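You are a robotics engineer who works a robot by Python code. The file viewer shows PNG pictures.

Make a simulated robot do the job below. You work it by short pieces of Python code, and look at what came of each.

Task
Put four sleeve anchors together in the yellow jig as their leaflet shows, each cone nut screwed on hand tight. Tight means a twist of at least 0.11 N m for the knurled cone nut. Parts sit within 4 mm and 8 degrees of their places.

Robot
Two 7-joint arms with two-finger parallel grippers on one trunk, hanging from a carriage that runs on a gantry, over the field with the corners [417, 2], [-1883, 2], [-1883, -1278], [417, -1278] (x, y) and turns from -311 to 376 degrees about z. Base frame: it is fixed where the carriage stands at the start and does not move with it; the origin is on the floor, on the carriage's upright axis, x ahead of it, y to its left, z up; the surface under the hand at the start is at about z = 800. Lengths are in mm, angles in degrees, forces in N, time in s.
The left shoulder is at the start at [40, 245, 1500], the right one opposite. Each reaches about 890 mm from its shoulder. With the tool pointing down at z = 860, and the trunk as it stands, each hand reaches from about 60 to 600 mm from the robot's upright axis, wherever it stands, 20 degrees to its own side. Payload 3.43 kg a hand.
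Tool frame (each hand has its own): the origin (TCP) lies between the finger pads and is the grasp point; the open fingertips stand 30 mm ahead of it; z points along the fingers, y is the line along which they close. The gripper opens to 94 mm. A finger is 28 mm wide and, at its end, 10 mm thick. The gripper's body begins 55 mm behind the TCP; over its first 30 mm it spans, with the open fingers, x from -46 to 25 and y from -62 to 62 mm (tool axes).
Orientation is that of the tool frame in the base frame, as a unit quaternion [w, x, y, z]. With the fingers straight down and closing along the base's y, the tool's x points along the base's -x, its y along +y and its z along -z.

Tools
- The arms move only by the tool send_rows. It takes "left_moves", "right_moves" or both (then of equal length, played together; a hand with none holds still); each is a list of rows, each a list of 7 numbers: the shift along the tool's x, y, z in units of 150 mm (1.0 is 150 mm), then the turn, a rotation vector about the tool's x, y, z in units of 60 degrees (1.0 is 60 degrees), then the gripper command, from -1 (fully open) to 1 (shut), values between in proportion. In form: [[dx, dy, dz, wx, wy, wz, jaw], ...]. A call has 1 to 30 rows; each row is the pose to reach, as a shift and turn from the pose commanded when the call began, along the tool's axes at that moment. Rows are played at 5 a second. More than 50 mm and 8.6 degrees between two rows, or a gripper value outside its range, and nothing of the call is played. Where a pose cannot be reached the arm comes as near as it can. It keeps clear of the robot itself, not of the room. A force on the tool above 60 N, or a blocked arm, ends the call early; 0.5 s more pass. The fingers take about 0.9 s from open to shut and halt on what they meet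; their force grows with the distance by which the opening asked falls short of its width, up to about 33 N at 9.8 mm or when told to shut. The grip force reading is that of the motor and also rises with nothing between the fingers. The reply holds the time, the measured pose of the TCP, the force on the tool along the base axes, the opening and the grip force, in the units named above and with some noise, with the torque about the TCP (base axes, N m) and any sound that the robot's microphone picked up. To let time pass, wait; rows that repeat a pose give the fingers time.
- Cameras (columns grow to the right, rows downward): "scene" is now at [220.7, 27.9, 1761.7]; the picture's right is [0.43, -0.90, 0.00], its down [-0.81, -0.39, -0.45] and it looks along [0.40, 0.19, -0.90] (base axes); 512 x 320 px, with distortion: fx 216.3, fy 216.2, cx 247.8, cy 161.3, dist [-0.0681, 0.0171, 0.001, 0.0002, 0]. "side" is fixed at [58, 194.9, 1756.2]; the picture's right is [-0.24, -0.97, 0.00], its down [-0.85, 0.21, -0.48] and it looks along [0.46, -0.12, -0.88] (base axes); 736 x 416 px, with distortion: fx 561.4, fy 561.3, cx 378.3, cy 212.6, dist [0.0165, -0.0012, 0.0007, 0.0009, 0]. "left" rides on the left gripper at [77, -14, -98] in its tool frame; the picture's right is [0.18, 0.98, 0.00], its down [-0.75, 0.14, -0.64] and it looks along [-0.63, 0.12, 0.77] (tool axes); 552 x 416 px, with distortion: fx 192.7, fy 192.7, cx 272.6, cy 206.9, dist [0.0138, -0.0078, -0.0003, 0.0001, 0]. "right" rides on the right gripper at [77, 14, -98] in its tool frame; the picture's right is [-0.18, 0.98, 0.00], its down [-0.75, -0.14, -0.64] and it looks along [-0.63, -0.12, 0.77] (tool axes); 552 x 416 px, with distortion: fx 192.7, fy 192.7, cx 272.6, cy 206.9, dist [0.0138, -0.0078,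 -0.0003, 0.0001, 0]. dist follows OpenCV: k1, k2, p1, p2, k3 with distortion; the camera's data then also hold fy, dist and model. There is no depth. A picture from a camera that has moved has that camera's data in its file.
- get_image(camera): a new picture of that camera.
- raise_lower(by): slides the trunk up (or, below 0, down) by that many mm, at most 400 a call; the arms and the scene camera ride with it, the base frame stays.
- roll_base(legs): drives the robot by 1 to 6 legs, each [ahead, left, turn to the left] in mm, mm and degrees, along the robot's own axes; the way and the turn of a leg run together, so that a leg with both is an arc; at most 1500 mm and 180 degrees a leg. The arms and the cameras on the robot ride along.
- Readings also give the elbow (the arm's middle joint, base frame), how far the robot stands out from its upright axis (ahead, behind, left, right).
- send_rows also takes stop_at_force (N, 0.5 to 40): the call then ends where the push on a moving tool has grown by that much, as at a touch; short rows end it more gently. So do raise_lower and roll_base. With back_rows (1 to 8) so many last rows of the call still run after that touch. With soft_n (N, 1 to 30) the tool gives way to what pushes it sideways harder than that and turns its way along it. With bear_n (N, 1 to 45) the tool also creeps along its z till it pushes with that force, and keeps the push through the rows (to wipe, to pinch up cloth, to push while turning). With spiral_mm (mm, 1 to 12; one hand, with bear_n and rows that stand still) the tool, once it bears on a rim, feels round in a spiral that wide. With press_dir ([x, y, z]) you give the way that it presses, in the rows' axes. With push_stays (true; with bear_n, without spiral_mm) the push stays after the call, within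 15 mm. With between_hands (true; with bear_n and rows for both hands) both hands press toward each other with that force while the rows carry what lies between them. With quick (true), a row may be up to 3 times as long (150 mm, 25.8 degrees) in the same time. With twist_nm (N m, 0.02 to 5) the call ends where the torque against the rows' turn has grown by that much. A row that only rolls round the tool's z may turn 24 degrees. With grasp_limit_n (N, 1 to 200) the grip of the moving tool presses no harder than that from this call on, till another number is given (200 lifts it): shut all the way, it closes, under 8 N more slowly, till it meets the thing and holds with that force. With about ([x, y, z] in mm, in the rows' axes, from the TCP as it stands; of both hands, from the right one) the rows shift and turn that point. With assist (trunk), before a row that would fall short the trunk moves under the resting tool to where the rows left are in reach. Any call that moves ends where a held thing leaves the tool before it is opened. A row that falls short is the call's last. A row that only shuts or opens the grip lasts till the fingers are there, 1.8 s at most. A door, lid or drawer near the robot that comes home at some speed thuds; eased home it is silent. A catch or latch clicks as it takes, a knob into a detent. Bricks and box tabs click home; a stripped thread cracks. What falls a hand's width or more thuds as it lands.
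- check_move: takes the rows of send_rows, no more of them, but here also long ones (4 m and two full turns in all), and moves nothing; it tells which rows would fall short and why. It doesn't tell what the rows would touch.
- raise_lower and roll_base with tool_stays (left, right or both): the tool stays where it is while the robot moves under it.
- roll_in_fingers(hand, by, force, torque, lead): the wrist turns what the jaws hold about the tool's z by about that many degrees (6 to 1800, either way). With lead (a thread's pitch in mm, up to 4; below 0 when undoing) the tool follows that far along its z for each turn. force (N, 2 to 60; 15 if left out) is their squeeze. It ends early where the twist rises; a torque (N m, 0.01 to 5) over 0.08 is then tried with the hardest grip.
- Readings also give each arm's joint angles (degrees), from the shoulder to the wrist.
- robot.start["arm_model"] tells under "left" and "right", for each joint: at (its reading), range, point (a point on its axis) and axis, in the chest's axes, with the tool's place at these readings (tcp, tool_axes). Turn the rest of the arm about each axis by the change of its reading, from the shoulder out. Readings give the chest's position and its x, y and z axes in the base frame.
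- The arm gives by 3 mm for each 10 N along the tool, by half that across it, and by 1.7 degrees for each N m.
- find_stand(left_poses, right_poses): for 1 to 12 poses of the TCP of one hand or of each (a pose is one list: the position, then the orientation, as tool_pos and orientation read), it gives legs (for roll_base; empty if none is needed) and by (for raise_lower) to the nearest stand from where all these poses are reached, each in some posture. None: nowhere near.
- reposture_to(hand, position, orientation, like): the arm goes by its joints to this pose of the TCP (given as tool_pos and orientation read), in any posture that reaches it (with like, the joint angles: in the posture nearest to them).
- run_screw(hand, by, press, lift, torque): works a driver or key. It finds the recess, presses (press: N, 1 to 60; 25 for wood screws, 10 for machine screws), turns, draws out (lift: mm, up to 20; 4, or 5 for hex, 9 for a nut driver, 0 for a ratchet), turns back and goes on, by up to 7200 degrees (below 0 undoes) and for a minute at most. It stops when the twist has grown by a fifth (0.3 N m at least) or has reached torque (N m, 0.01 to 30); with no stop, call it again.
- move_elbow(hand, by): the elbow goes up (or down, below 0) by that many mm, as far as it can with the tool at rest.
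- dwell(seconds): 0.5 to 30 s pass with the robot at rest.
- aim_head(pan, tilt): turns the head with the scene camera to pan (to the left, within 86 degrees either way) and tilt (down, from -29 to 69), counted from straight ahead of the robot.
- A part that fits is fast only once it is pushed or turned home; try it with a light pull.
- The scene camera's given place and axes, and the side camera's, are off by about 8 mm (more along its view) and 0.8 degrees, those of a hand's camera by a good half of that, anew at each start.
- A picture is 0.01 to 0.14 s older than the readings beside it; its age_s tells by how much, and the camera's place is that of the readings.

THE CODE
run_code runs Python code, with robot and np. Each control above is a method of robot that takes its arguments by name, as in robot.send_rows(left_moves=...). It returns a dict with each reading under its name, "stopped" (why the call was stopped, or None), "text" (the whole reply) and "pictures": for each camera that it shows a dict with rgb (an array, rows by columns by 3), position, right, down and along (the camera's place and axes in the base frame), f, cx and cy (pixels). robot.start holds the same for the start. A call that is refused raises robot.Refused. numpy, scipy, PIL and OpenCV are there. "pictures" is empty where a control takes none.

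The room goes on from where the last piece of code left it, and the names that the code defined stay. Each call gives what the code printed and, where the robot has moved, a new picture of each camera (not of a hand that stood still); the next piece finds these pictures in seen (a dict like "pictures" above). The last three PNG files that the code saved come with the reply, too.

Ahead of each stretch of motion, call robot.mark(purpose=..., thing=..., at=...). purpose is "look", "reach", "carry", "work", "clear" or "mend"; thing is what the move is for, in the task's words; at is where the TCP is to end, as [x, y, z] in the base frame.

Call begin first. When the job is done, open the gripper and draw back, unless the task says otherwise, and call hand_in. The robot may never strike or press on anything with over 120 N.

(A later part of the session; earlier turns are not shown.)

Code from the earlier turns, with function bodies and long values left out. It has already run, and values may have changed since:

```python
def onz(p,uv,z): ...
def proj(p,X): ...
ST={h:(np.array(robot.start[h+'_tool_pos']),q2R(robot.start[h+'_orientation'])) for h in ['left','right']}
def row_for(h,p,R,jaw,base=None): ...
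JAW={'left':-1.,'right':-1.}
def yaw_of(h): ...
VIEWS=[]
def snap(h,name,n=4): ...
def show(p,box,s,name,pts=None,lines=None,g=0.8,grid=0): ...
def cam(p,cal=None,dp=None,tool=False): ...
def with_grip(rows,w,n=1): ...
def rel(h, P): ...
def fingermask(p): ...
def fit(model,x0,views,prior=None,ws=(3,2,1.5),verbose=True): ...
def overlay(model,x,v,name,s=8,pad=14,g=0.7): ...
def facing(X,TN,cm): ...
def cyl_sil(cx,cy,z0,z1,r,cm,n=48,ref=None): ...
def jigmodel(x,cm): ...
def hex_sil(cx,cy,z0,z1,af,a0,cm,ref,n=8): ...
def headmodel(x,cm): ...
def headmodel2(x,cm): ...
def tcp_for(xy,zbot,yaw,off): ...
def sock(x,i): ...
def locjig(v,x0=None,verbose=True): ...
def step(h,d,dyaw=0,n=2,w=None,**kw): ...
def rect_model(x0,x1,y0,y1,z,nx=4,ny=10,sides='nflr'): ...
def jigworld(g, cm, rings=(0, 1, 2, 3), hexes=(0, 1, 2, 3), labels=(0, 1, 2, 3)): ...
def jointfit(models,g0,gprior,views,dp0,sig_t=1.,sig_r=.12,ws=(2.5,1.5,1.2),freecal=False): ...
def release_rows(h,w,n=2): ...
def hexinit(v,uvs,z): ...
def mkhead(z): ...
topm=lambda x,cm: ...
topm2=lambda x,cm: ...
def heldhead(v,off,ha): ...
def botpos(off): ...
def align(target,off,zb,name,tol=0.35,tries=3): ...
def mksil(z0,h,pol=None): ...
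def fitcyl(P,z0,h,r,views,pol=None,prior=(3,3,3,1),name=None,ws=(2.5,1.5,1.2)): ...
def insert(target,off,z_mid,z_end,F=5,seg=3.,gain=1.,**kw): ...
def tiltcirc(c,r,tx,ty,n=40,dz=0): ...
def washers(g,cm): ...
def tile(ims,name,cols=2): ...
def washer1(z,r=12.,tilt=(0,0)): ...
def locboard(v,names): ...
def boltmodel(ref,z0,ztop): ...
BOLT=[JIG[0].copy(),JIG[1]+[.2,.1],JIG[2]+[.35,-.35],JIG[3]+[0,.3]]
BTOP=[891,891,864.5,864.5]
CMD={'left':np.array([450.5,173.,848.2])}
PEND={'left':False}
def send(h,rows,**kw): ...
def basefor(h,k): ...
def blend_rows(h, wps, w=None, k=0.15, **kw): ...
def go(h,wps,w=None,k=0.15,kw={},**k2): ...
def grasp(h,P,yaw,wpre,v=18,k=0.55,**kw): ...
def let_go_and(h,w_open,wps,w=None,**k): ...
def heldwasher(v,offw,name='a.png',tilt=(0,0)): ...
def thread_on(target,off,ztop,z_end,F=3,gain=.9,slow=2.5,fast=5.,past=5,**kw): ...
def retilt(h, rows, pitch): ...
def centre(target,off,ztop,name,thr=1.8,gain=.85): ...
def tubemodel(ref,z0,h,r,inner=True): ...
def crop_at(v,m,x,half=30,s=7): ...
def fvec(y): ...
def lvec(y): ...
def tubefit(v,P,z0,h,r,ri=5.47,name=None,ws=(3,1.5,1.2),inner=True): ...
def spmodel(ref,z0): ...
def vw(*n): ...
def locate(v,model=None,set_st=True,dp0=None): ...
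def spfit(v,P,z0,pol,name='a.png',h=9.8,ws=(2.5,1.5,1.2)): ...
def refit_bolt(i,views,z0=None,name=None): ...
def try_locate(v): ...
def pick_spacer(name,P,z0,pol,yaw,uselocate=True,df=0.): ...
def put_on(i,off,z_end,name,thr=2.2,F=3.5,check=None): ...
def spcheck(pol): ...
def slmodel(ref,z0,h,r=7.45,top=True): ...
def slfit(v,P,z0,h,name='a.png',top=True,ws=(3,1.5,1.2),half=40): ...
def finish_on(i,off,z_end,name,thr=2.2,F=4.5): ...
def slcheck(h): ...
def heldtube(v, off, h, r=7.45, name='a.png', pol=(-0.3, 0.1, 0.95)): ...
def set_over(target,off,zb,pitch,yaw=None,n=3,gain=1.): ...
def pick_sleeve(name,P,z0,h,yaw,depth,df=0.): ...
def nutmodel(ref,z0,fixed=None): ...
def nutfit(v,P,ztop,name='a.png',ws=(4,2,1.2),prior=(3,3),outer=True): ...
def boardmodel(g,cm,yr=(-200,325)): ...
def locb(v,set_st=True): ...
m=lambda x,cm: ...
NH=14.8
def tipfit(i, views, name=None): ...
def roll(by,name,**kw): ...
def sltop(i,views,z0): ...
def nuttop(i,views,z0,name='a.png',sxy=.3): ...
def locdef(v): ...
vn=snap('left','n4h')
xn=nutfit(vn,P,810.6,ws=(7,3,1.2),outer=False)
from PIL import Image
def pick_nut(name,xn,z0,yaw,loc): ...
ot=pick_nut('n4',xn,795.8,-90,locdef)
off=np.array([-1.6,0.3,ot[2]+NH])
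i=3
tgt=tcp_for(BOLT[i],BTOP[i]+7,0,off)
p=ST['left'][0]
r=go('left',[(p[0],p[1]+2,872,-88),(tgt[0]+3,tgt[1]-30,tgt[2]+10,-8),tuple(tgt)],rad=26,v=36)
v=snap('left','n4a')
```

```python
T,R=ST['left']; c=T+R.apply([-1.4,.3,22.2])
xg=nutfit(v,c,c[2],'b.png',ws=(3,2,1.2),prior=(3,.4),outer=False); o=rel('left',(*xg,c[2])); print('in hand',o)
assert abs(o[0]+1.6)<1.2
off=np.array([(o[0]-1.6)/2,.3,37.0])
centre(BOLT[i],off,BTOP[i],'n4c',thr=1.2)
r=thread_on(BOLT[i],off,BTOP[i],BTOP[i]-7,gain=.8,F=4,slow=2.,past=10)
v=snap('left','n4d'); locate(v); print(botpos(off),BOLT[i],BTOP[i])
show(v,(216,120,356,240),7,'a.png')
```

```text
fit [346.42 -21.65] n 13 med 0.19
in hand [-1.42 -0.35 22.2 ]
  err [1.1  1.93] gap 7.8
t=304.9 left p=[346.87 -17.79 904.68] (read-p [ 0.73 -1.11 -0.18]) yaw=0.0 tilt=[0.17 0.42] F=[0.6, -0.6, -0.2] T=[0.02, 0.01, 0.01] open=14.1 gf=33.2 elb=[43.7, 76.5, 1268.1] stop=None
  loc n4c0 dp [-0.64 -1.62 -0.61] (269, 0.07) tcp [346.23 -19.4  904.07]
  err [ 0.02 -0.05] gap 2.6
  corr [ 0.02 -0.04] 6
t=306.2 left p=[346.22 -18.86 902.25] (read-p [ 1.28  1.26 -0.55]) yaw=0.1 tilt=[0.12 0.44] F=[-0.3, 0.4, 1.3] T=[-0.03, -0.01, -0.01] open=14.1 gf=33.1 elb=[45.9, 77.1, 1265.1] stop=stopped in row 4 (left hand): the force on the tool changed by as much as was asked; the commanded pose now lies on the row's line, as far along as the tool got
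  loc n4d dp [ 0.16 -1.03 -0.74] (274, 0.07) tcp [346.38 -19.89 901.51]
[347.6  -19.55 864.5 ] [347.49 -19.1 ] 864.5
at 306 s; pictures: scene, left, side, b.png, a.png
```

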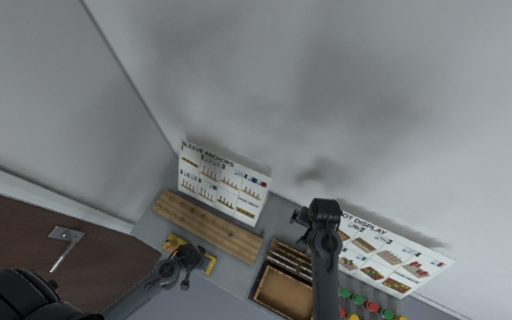

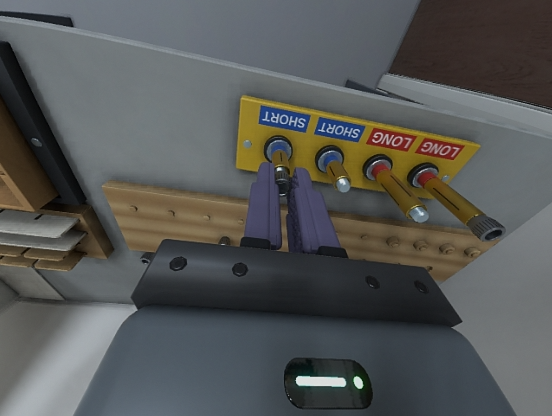

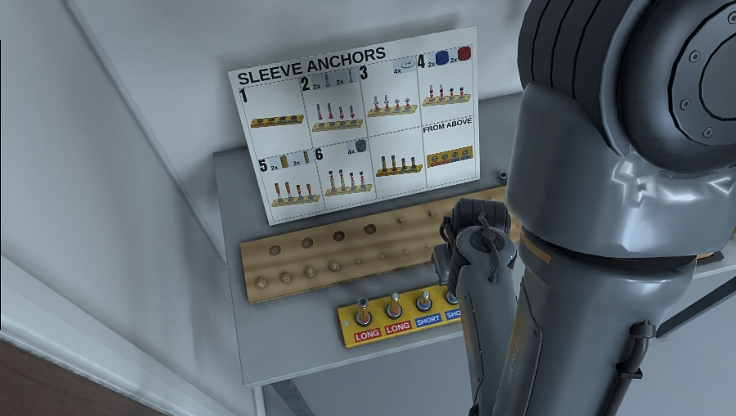

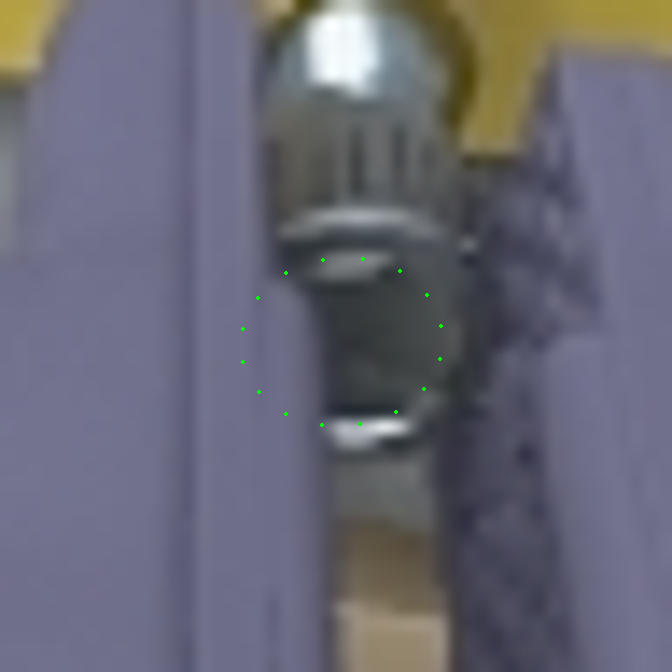

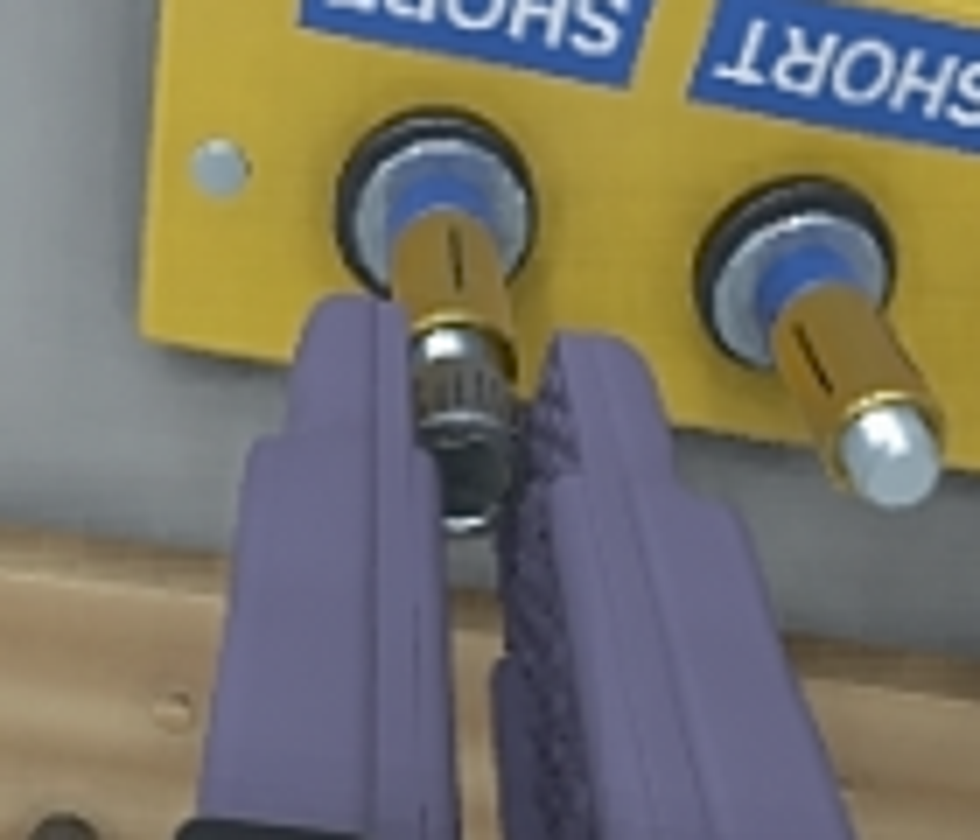

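```python
robot.mark(purpose='work',thing='cone nut',at=[346.4,-19.9,899.0])
r,v=roll(1800,'n4r',torque=0.18)
print(r['text'])
x=nuttop(3,[v],873,'b.png')
show(v,(216,120,356,240),7,'a.png')
```

```text
t=365.2 left p=[347.25 -18.54 896.31] (read-p [-0.35  0.44  1.29]) yaw=59.9 tilt=[-0.17 -0.9 ] F=[0.8, -0.4, -0.4] T=[0.02, 0.0, 0.0] open=23.3 gf=0.0 elb=[383.2, 224.5, 1337.7] stop=None
  >> ['fingers rolled: 1200.0', 'strokes: 7'] [41.3, 43.2, -117.9, 102.8, -27.7, -45.2, -168.4]
  loc n4r dp [-0.24 -1.67  0.25] (92, 0.08) tcp [347.01 -20.21 896.56]
time: 365.2
left_tool_pos: [346.9, -18.1, 897.6]
left_orientation: [0.007, -0.499, 0.867, -0.004]
left_ft_force: [0.8, -0.4, -0.4]
left_mean force: [-0.22, -0.12, -0.08]
left_wrist_torque: [0.02, 0.0, 0.0]
left_opening: 23.3
left_gripper_force: 0.0
left_joint angles: [41.3, 43.2, -117.9, 102.8, -27.7, -45.2, -168.4]
left_elbow: [383.2, 224.5, 1337.7]
right_tool_pos: [617.4, -325.2, 1060.0]
right_orientation: [0.0, 0.002, 1.0, -0.001]
right_ft_force: [0.0, -0.2, 1.3]
right_mean force: [0.19, 0.01, 0.23]
right_wrist_torque: [0.0, 0.0, 0.01]
right_opening: 94.1
right_gripper_force: 0.0
right_joint angles: [5.7, -2.1, -21.0, 93.8, 0.5, -99.9, 20.6]
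right_elbow: [280.1, -454.9, 1216.1]
trunk travel left (down, up): [-705.0, 76.0]
robot x, y, heading: [176.0, -229.3, -0.2]
stands out: [489.0, 94.0, 539.0, 307.0]
chest position: [177.8, -230.1, 1551.7]
chest axes: [[1.0, -0.0034, 0.0], [0.0034, 1.0, 0.0], [0.0, 0.0, 1.0]]
head pan, tilt: [25.5, 63.5]
stops so far: 1
fingers rolled: 1200.0
strokes: 7
  nut 3 top [347.48 -19.09 873.52] d [-0.02  0.53]
at 365 s; pictures: scene, left, side, b.png, a.png
```

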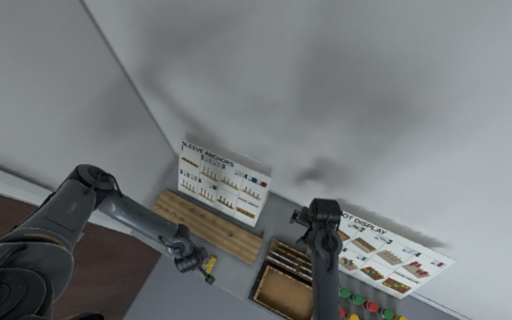

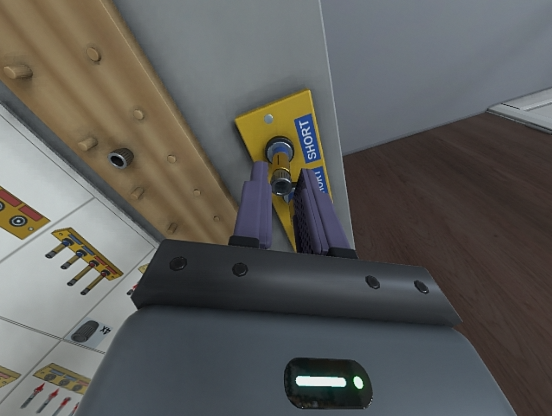

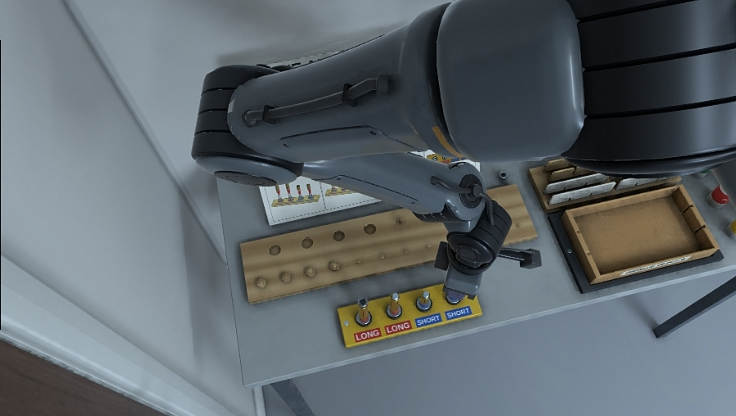

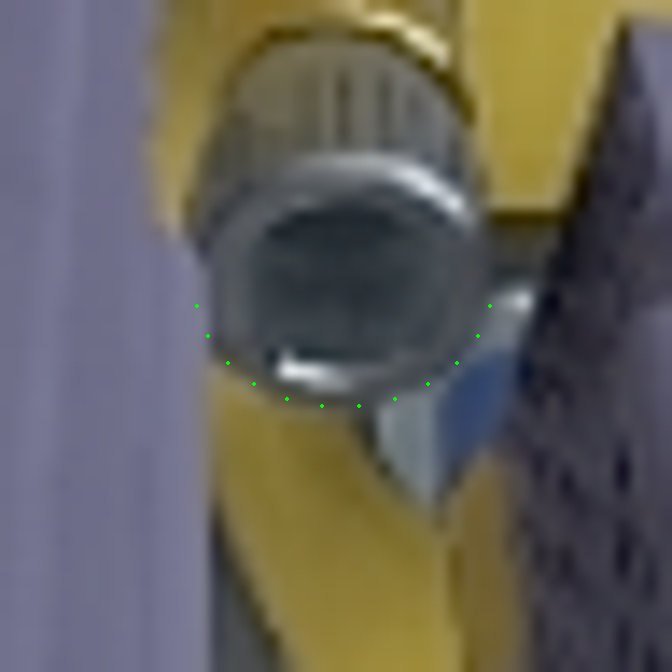

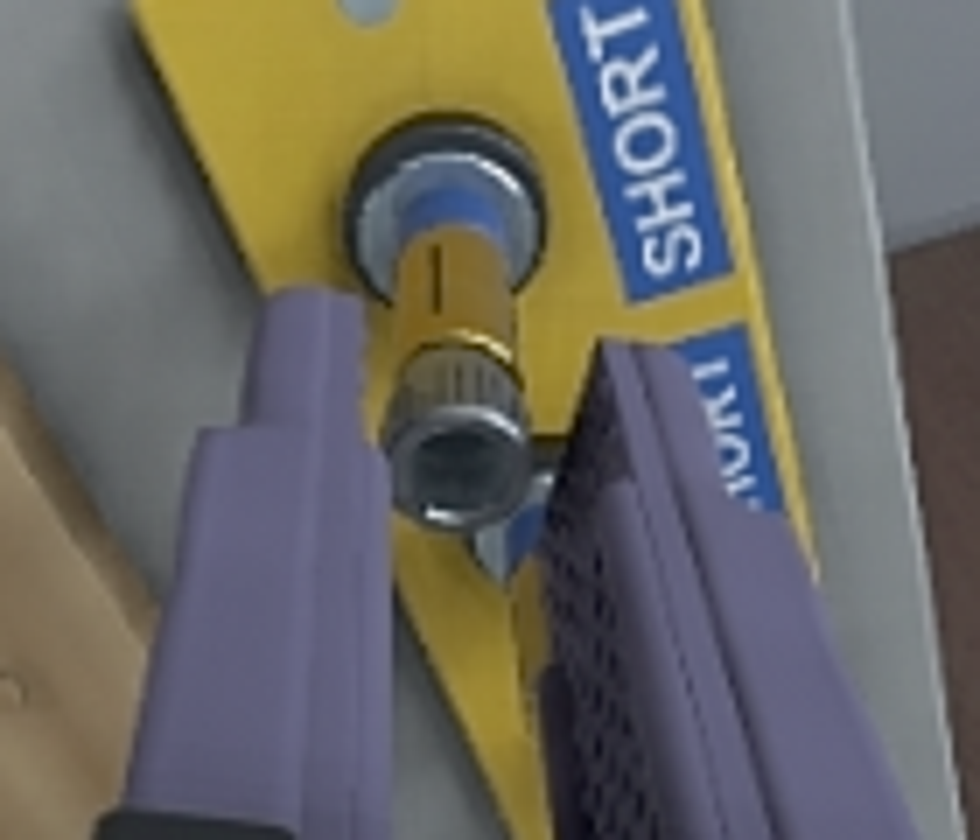

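```python
r,v=roll(720,'n4s',torque=0.18)
print([l for l in r['text'].split('\n')][-5:])
x=nuttop(3,[v],872,'b.png')
show(v,(216,120,356,240),7,'a.png')
```

```text
t=418.6 left p=[346.75 -18.03 896.13] (read-p [ 0.85  0.13 -0.43]) yaw=161.0 tilt=[-0.63 -1.24] F=[-0.8, 0.2, 0.2] T=[-0.01, 0.05, 0.01] open=23.8 gf=0.0 elb=[300.2, 251.3, 1317.0] stop=the twist at the wrist rose to the torque asked for
  >> ['fingers rolled: 614.0', 'strokes: 6', 'stopped: the twist at the wrist rose to the torque asked for'] [18.7, 48.6, -89.0, 102.4, -28.9, -49.7, -86.4]
  loc n4s dp [ 1.38 -0.65 -0.06] (223, 0.08) tcp [348.13 -18.68 896.07]
['head pan, tilt: [25.5, 63.5]', 'stops so far: 1', 'fingers rolled: 614.0', 'strokes: 6', 'stopped: the twist at the wrist rose to the torque asked for']
  nut 3 top [347.49 -20.22 871.01] d [-0.01 -0.6 ]
at 419 s; pictures: scene, left, side, b.png, a.png
```

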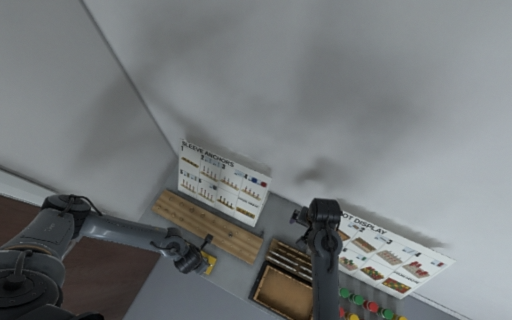

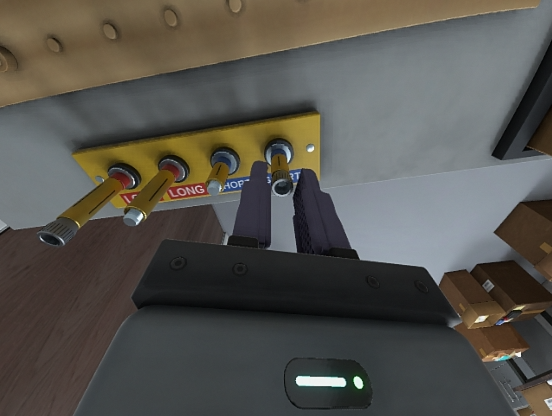

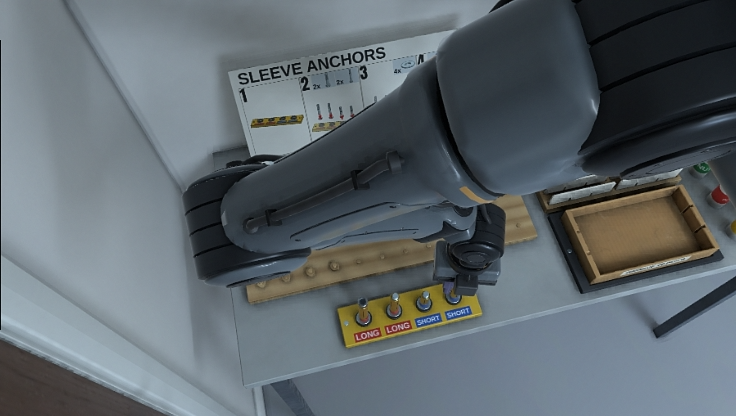

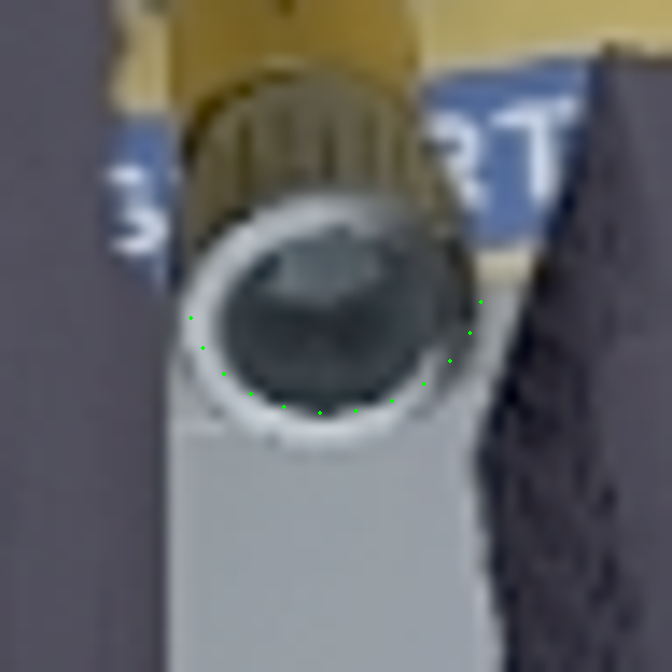

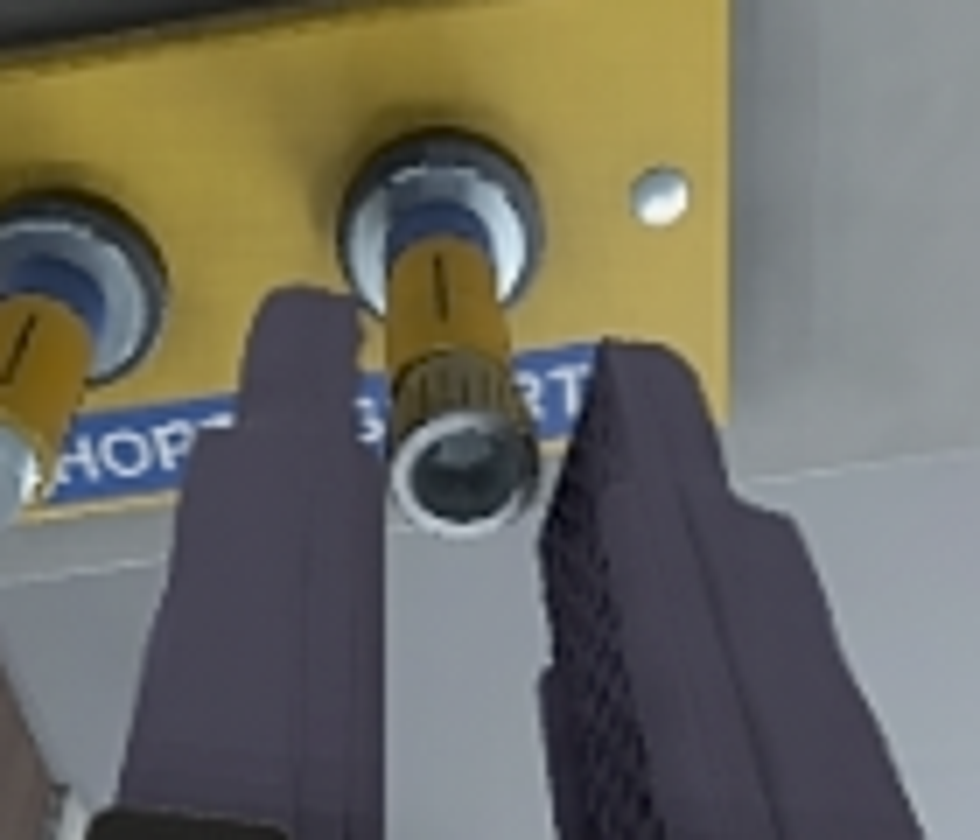

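```python
for n,uv in [('n4h',(499,177)),('n4g',(511,192))]:
    w=[x for x in VIEWS if x['name']==n][-1]
    P=onz(cam(w),uv,810.6); print(n,P)
    x=nutfit(w,P,810.6,'a.png' if n=='n4h' else 'b.png')
w=[x for x in VIEWS if x['name']=='n4r'][-1]
P=onz(cam(w),(116,160),824.8); print('nut2',P); x=nutfit(w,P,824.8,'c.png')
```

```text
n4h [ 566.36 -187.13  810.6 ]
  fit [ 566.98 -189.12] n 50 med 0.18
n4g [ 566.63 -188.37  810.6 ]
  fit [ 568.65 -189.54] n 50 med 0.21
nut2 [494.2  -68.89 824.8 ]
  fit [493.89 -68.16] n 47 med 0.17
at 419 s; pictures: a.png, b.png, c.png
```

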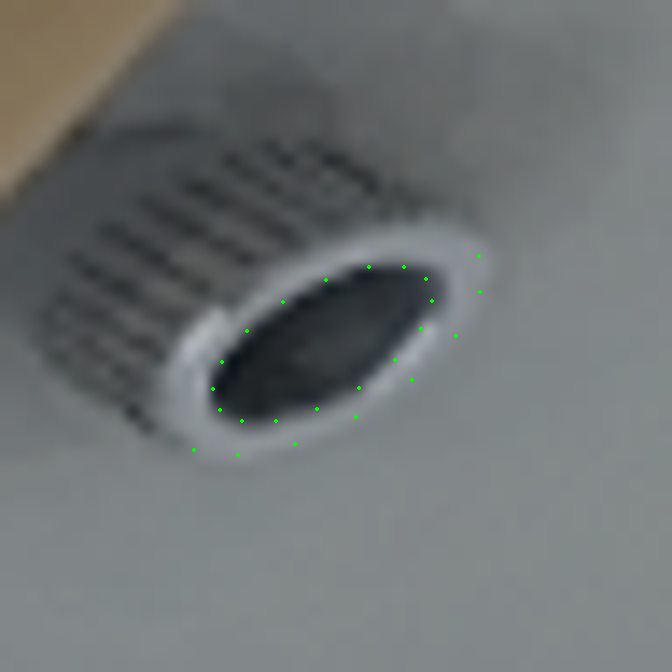

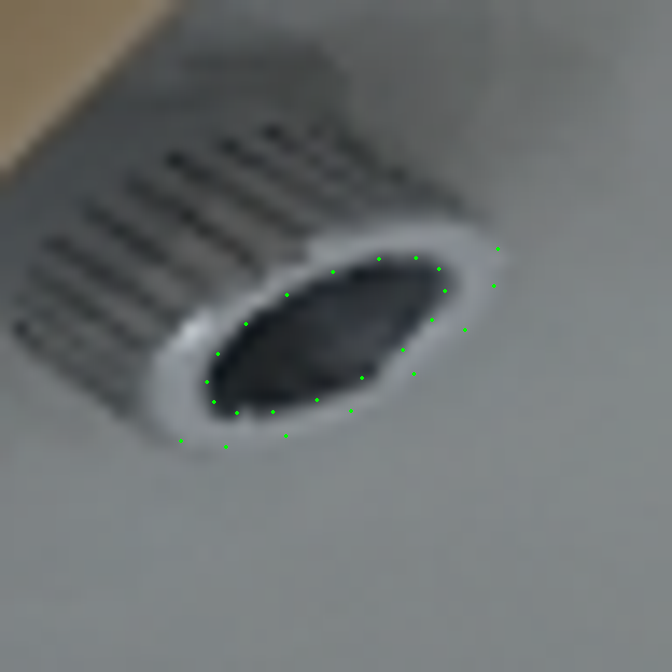

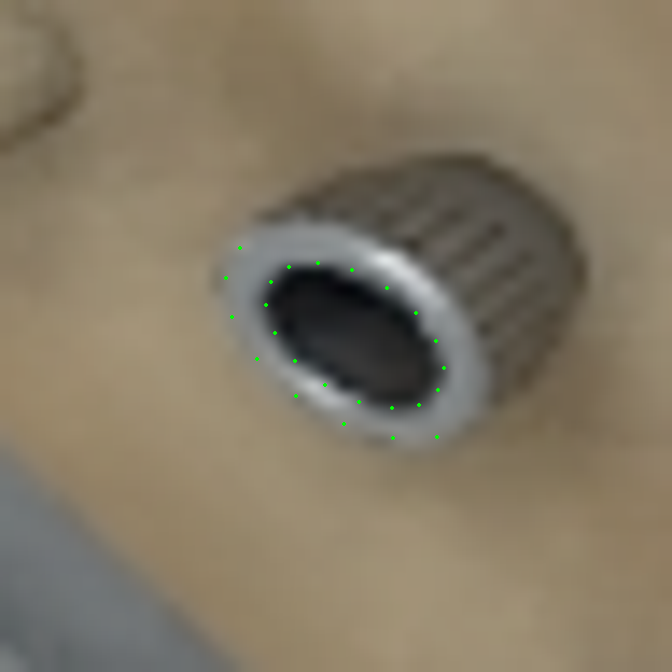

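```python
def unwrap(rows):
    out=[]; prev=np.zeros(3)
    for r in rows:
        w=np.array(r[3:6])*60; n=np.linalg.norm(w)
        if n>1e-6:
            alt=w*(n-360)/n
            if np.linalg.norm(alt-prev)<np.linalg.norm(w-prev): w=alt
        prev=w; out.append([float(x) for x in (*r[:3],*(w/60),r[6])])
    return out
p=ST['left'][0]; y0=yaw_of('left'); print(p,y0)
xn=np.array([566.3,-189.5]); g=xn-1.2*fvec(10)
wps=[(p[0],p[1],928,y0+28),(g[0]-25,g[1]+12,905,370-22),(g[0],g[1],853,370)]
rows=unwrap(blend_rows('left',wps,26,0.15,rad=30,v=36,wmax=8.2))
print(len(rows)); print(np.round(np.array(rows)*[150,150,150,60,60,60,1],1))
c=robot.check_move(left_moves=rows); print(c['text'])
```

```text
[348.13 -18.68 896.07] 161.00976473408724
28
[[   0.1    0.    -2.3    0.    -0.    -2.     0.5]
 [   0.2    0.    -9.2    0.    -0.1   -8.     0.5]
 [   0.6    0.1  -18.2    0.    -0.1  -16.1    0.5]
 [   3.9    1.3  -24.5    0.1   -0.2  -24.1    0.5]
 [  10.3    3.7  -28.     0.1   -0.2  -32.2    0.5]
 [  19.3    7.1  -29.1    0.1   -0.3  -40.2    0.5]
 [  30.4   11.3  -28.2    0.2   -0.3  -48.2    0.5]
 [  42.1   15.7  -26.8    0.3   -0.3  -56.3    0.5]
 [  53.9   20.2  -25.3    0.3   -0.4  -64.3    0.5]
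 [  65.7   24.6  -23.8    0.4   -0.4  -72.3    0.5]
 [  77.4   29.   -22.4    0.5   -0.4  -80.4    0.5]
 [  89.2   33.5  -20.9    0.5   -0.4  -88.4    0.5]
 [ 101.    37.9  -19.4    0.6   -0.4  -96.5    0.5]
 [ 112.7   42.4  -18.     0.7   -0.4 -104.5    0.5]
 [ 124.5   46.8  -16.5    0.8   -0.4 -112.5    0.5]
 [ 136.2   51.2  -15.     0.9   -0.3 -120.6    0.5]
 [ 148.    55.7  -13.6    1.    -0.3 -128.6    0.5]
 [ 159.8   60.1  -12.1    1.1   -0.3 -136.6    0.5]
 [ 171.5   64.6  -10.6    1.3   -0.2 -144.7    0.5]
 [ 183.3   69.    -9.2    1.4   -0.1 -152.7    0.5]
 [ 195.1   73.4   -7.7    1.5   -0.  -160.8    0.5]
 [ 206.8   77.9   -6.2    1.6    0.1 -168.8    0.5]
 [ 218.4   82.    -3.3    1.8    0.2 -176.8    0.5]
 [ 229.6   85.6    2.8    1.9    0.4 -184.9    0.5]
 [ 240.3   88.3   13.3    2.1    0.6 -192.9    0.5]
 [ 250.1   89.8   30.5    2.2    0.8 -200.9    0.5]
 [ 257.3   90.6   44.9    2.3    1.  -207.     0.4]
 [ 259.7   90.9   49.7    2.4    1.1 -209.     0.4]]
every row is in reach
at 419 s; pictures: scene, side
```

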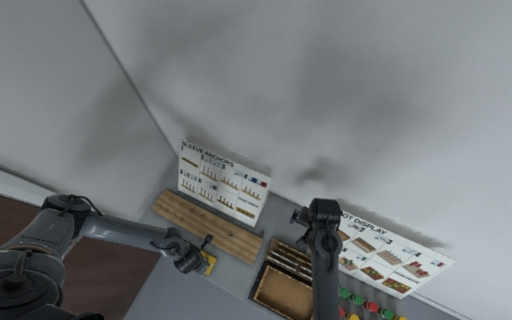

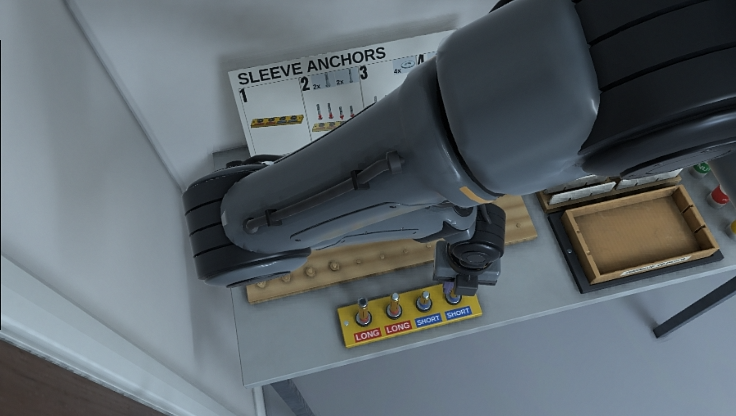

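```python
wps=[(p[0],p[1],930,y0+28),(g[0]-25,g[1]+12,905,370-22),(g[0],g[1],854,370)]
rows=unwrap(blend_rows('left',wps,26,0.15,rad=30,v=36,wmax=8.2))
robot.mark(purpose='reach',thing='cone nut',at=[565.2,-189.7,836.0])
r=send('left',rows); print(r['left_joint angles'])
v=snap('left','n3h'); locdef(v); print(ST['left'][0])
xn=nutfit(v,xn,810.6,'a.png',ws=(6,4,2,1.2)); print(xn, rel('left',(*xn,810.6)))
show(v,(176,100,396,260),5,'b.png')
```

```text
t=424.6 left p=[ 562.42 -190.38  856.25] (read-p [ 0.78  1.28 -0.75]) yaw=10.0 tilt=[ 0.09 -0.  ] F=[-0.3, -0.4, -1.0] T=[-0.01, 0.04, -0.02] open=25.0 gf=0.1 elb=[302.5, -14.7, 1223.8] stop=None
[9.5, -2.6, -33.1, 56.2, -7.4, -65.4, 50.0]
[ 562.42 -190.38  854.95]
  fit [ 565.76 -189.5 ] n 49 med 0.18
[ 565.76 -189.5 ] [-3.43  0.22 44.35]
at 425 s; pictures: scene, left, side, a.png, b.png
```

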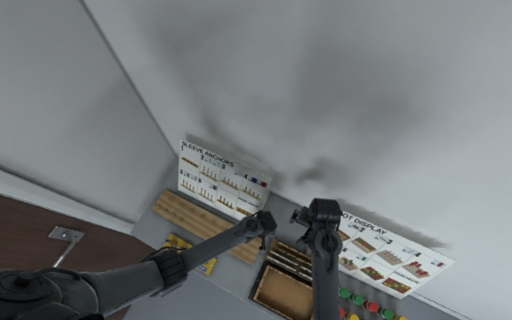

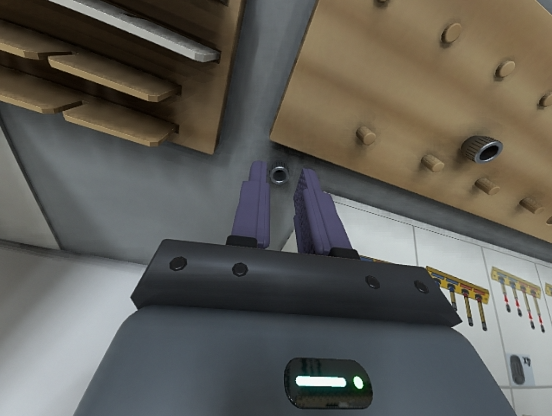

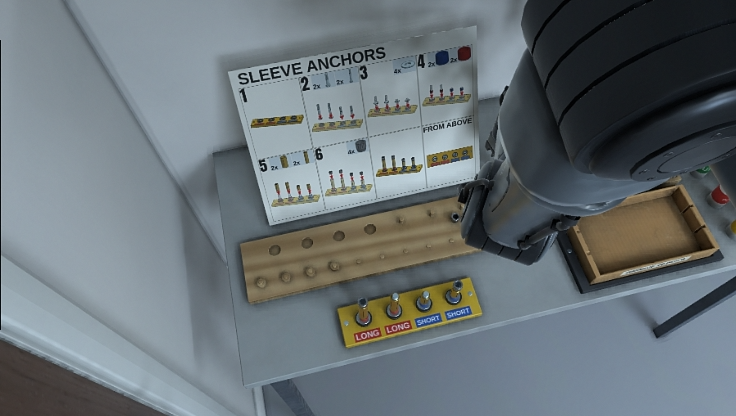

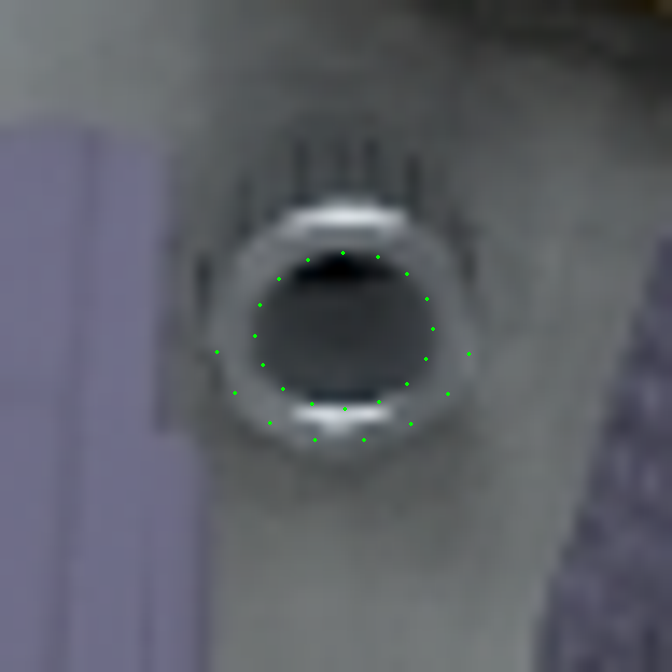

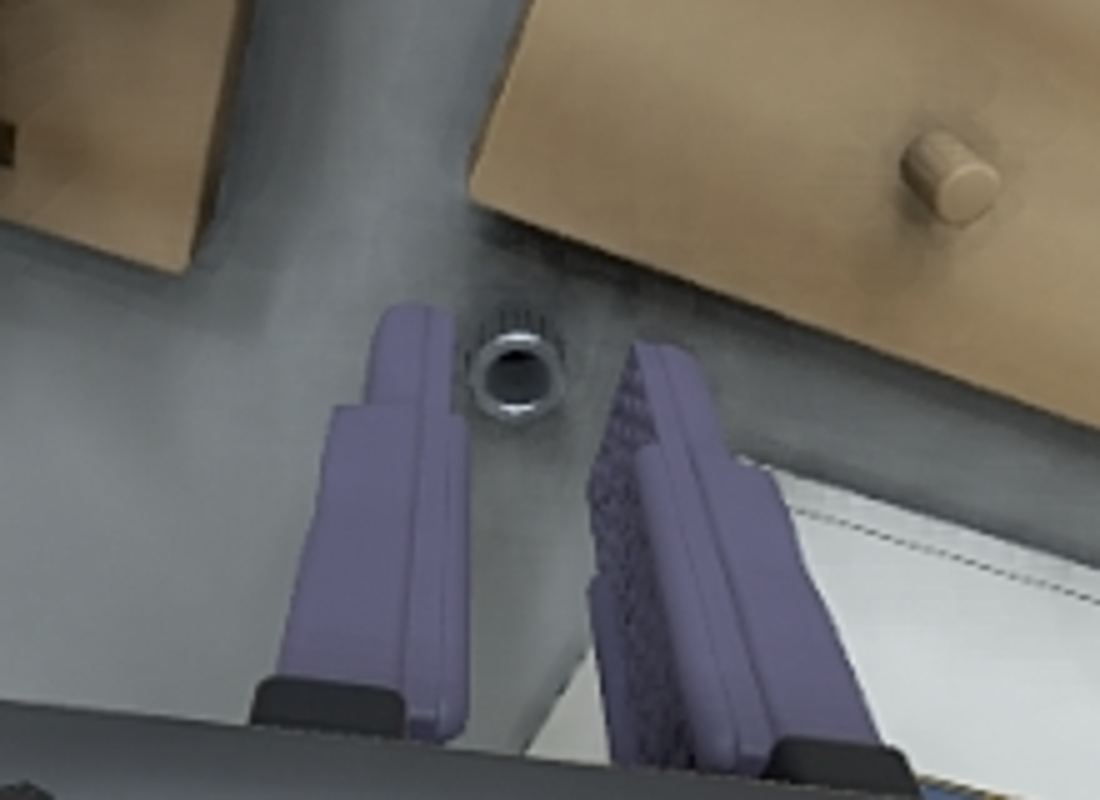

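```python
old=ST['left']; v2=dict(v); v2.pop('dp'); locb(v2,set_st=False); q=jointfit.q
good=q[0]>100 and q[1]<.15 and abs(v2['dp'][2]+1.3)<2.5
print(q,good)
if good:
    locb(v); xn=nutfit(v,xn,810.6,None); print(xn,rel('left',(*xn,810.6)))
def locb_or_def(v):
    old=ST['left']; locb(v)
    if jointfit.q[0]<80 or jointfit.q[1]>.2 or abs(v['dp'][2]+1.3)>2.5: v.pop('dp'); locdef(v); print('  (default)')
ot=pick_nut('n3',xn,795.8,10,locb_or_def if good else locdef)
```

```text
loc n3h dp [ 0.57 -0.    0.21] (30, 0.08) tcp [ 562.99 -190.38  856.46]
(30, 0.08) False
t=426.3 left p=[ 563.93 -189.25  837.61] (read-p [ 0.67 -0.15  0.19]) yaw=9.9 tilt=[0.08 0.02] F=[-0.6, 0.2, -0.5] T=[-0.01, 0.0, 0.02] open=23.0 gf=0.0 elb=[309.2, -23.2, 1225.9] stop=None
  fit [ 565.57 -189.29] n 28 med 0.09
  rel [-1.61 -0.36 25.71]
t=427.7 left p=[ 565.48 -188.08  832.46] (read-p [-1.48 -0.22  1.44]) yaw=9.9 tilt=[-0.    0.11] F=[0.1, -0.6, 0.1] T=[0.04, 0.01, 0.04] open=14.4 gf=33.0 elb=[312.2, -24.4, 1230.6] stop=None
  fit [ 566.44 -188.05] n 14 med 0.17
  nut top in hand [-0.98 -0.14 20.56] before closing [ 0.09 -1.21 20.56]
at 428 s; pictures: scene, left, side, a.png
```

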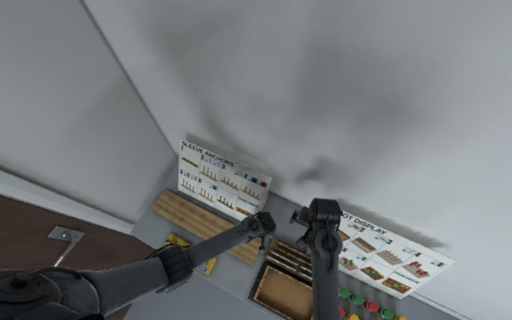

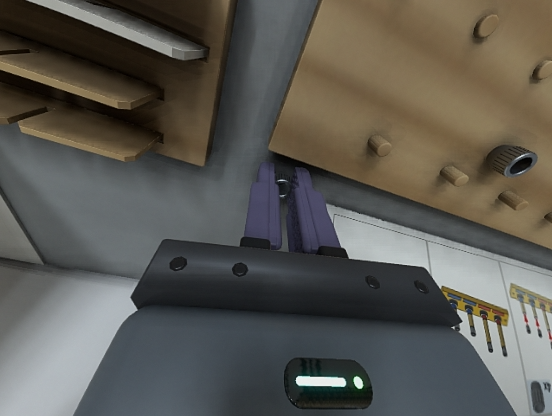

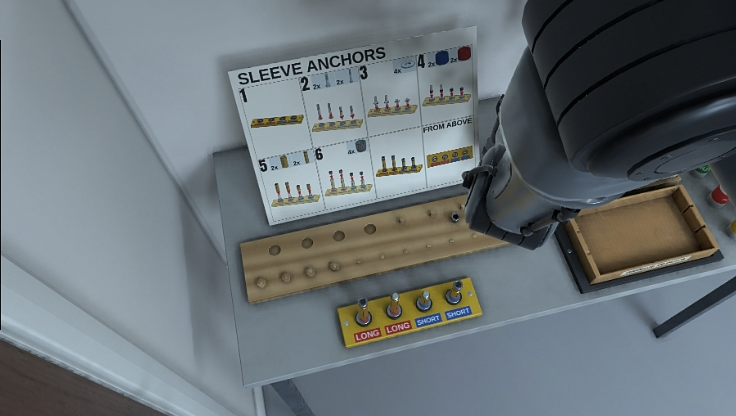

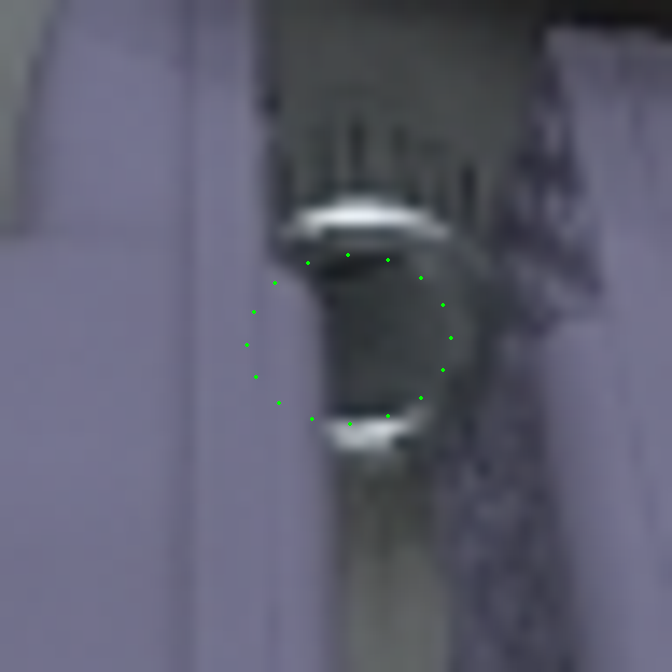

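```python
off=np.array([-1.4,0.3,36.0]); i=2
tgt=tcp_for(BOLT[i],BTOP[i]+7,0,off); print(tgt)
robot.mark(purpose='carry',thing='cone nut',at=[float(x) for x in tgt[:3]])
p=ST['left'][0]
r=go('left',[(p[0]-3,p[1],878,10),(tgt[0]+26,tgt[1]-22,tgt[2]+11,1),tuple(tgt)],rad=26,v=36)
v=snap('left','n3a'); locate(v); print(botpos(off),BOLT[i], r['left_joint angles'])
T,R=ST['left']; c=T+R.apply([-1.4,.3,21.2])
xg=nutfit(v,c,c[2],'b.png',ws=(3,2,1.2),prior=(3,.4),outer=False); o=rel('left',(*xg,c[2])); print('in hand',o)
show(v,(216,120,356,240),7,'a.png')
```

```text
[346.11  35.36 907.5    0.  ]
t=430.5 left p=[344.37  34.66 905.63] (read-p [ 0.13 -0.06  2.17]) yaw=0.2 tilt=[ 0.08 -0.01] F=[-0.1, -0.5, 0.5] T=[0.01, 0.0, 0.01] open=14.4 gf=33.3 elb=[53.6, 139.4, 1277.3] stop=None
  loc n3a dp [-0.81 -0.45  0.74] (274, 0.07) tcp [343.56  34.21 906.37]
[344.96  34.53 870.37] [347.51  35.66] [-36.5, 21.4, -8.2, 105.2, -26.3, -62.5, 43.8]
  fit [345.01  34.05] n 12 med 0.25
in hand [-1.45 -0.17 21.2 ]
at 431 s; pictures: scene, left, side, b.png, a.png
```

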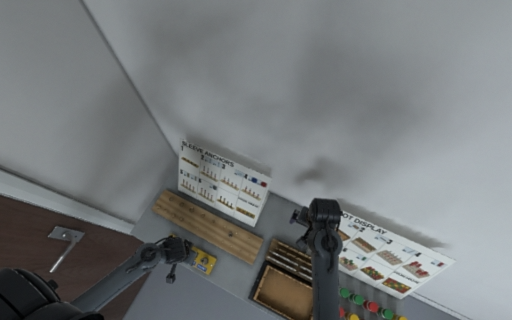

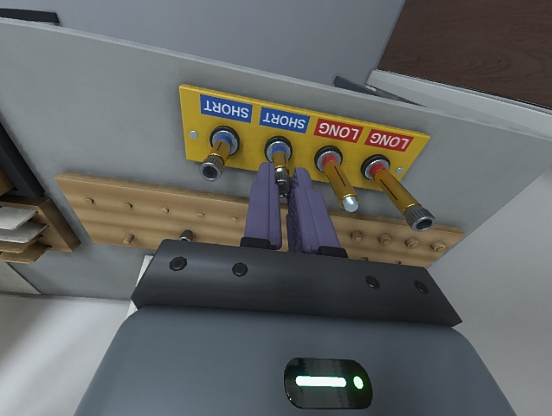

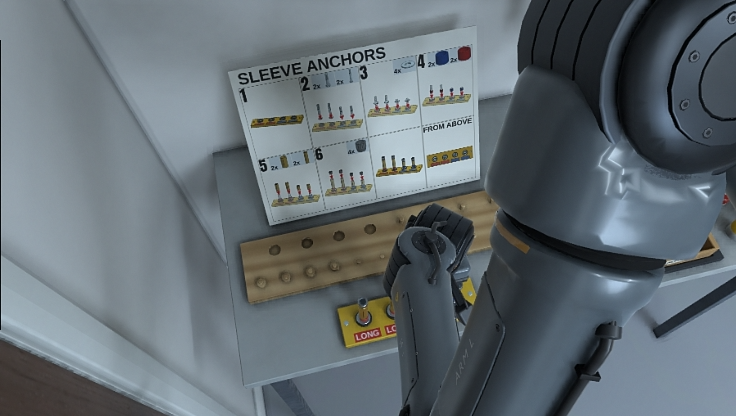

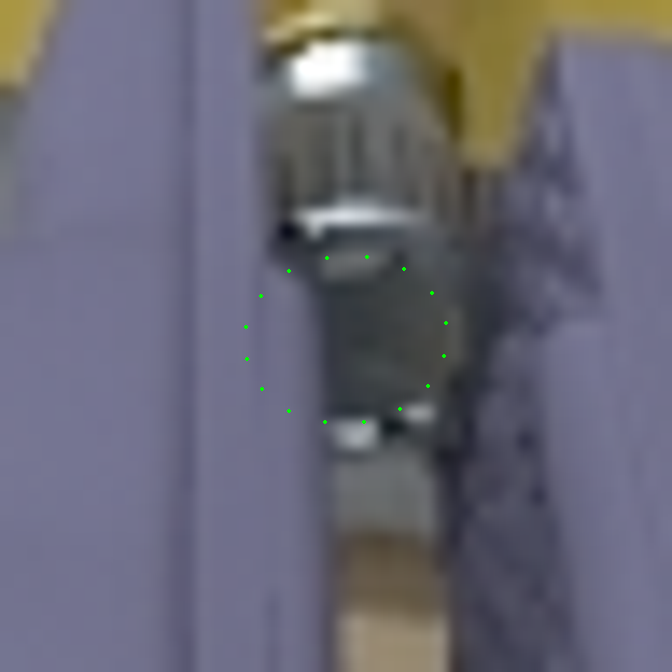

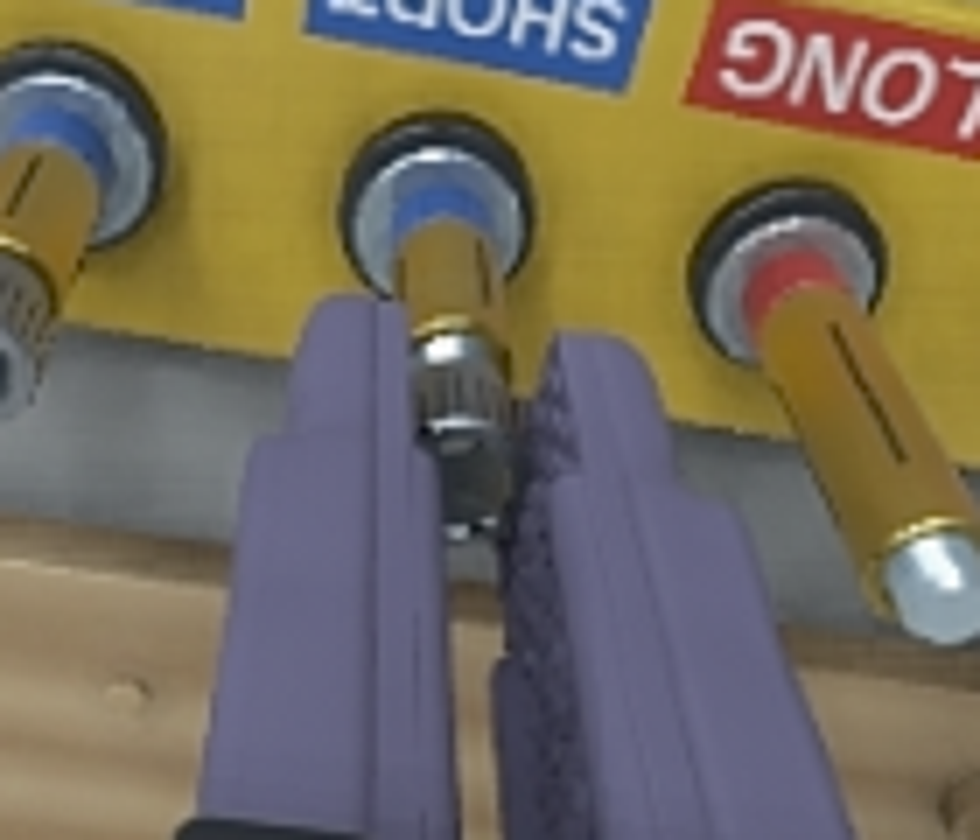

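```python
centre(BOLT[i],off,BTOP[i],'n3c',thr=1.2,gain=.75)
r=thread_on(BOLT[i],off,BTOP[i],BTOP[i]-7,gain=.8,F=4,slow=2.,past=10)
v=snap('left','n3d'); locate(v); print(botpos(off),BOLT[i],BTOP[i])
show(v,(216,120,356,240),7,'a.png')
```

```text
err [2.55 1.13] gap 5.9
t=431.2 left p=[347.36  36.47 904.39] (read-p [1.34 0.23 0.71]) yaw=0.1 tilt=[0.   0.01] F=[-0.3, 0.0, -0.7] T=[0.02, 0.0, 0.01] open=14.4 gf=32.6 elb=[58.5, 137.3, 1276.6] stop=None
  loc n3c0 dp [-0.57 -0.97 -0.12] (272, 0.07) tcp [346.79  35.49 904.27]
  err [-0.67 -0.1 ] gap 3.8
  corr [-0.54 -0.08] 6
t=432.7 left p=[346.56  35.42 898.79] (read-p [ 0.44 -0.12  2.41]) yaw=0.1 tilt=[0.01 0.01] F=[0.2, 0.1, 0.0] T=[-0.02, -0.02, -0.02] open=14.4 gf=33.1 elb=[61.6, 133.3, 1272.9] stop=stopped in row 5 (left hand): the force on the tool changed by as much as was asked; the commanded pose now lies on the row's line, as far along as the tool got
  loc n3d dp [ 0.22 -0.19  1.05] (274, 0.08) tcp [346.79  35.23 899.84]
[348.18  35.5  863.84] [347.51  35.66] 864.5
at 433 s; pictures: scene, left, side, a.png
```

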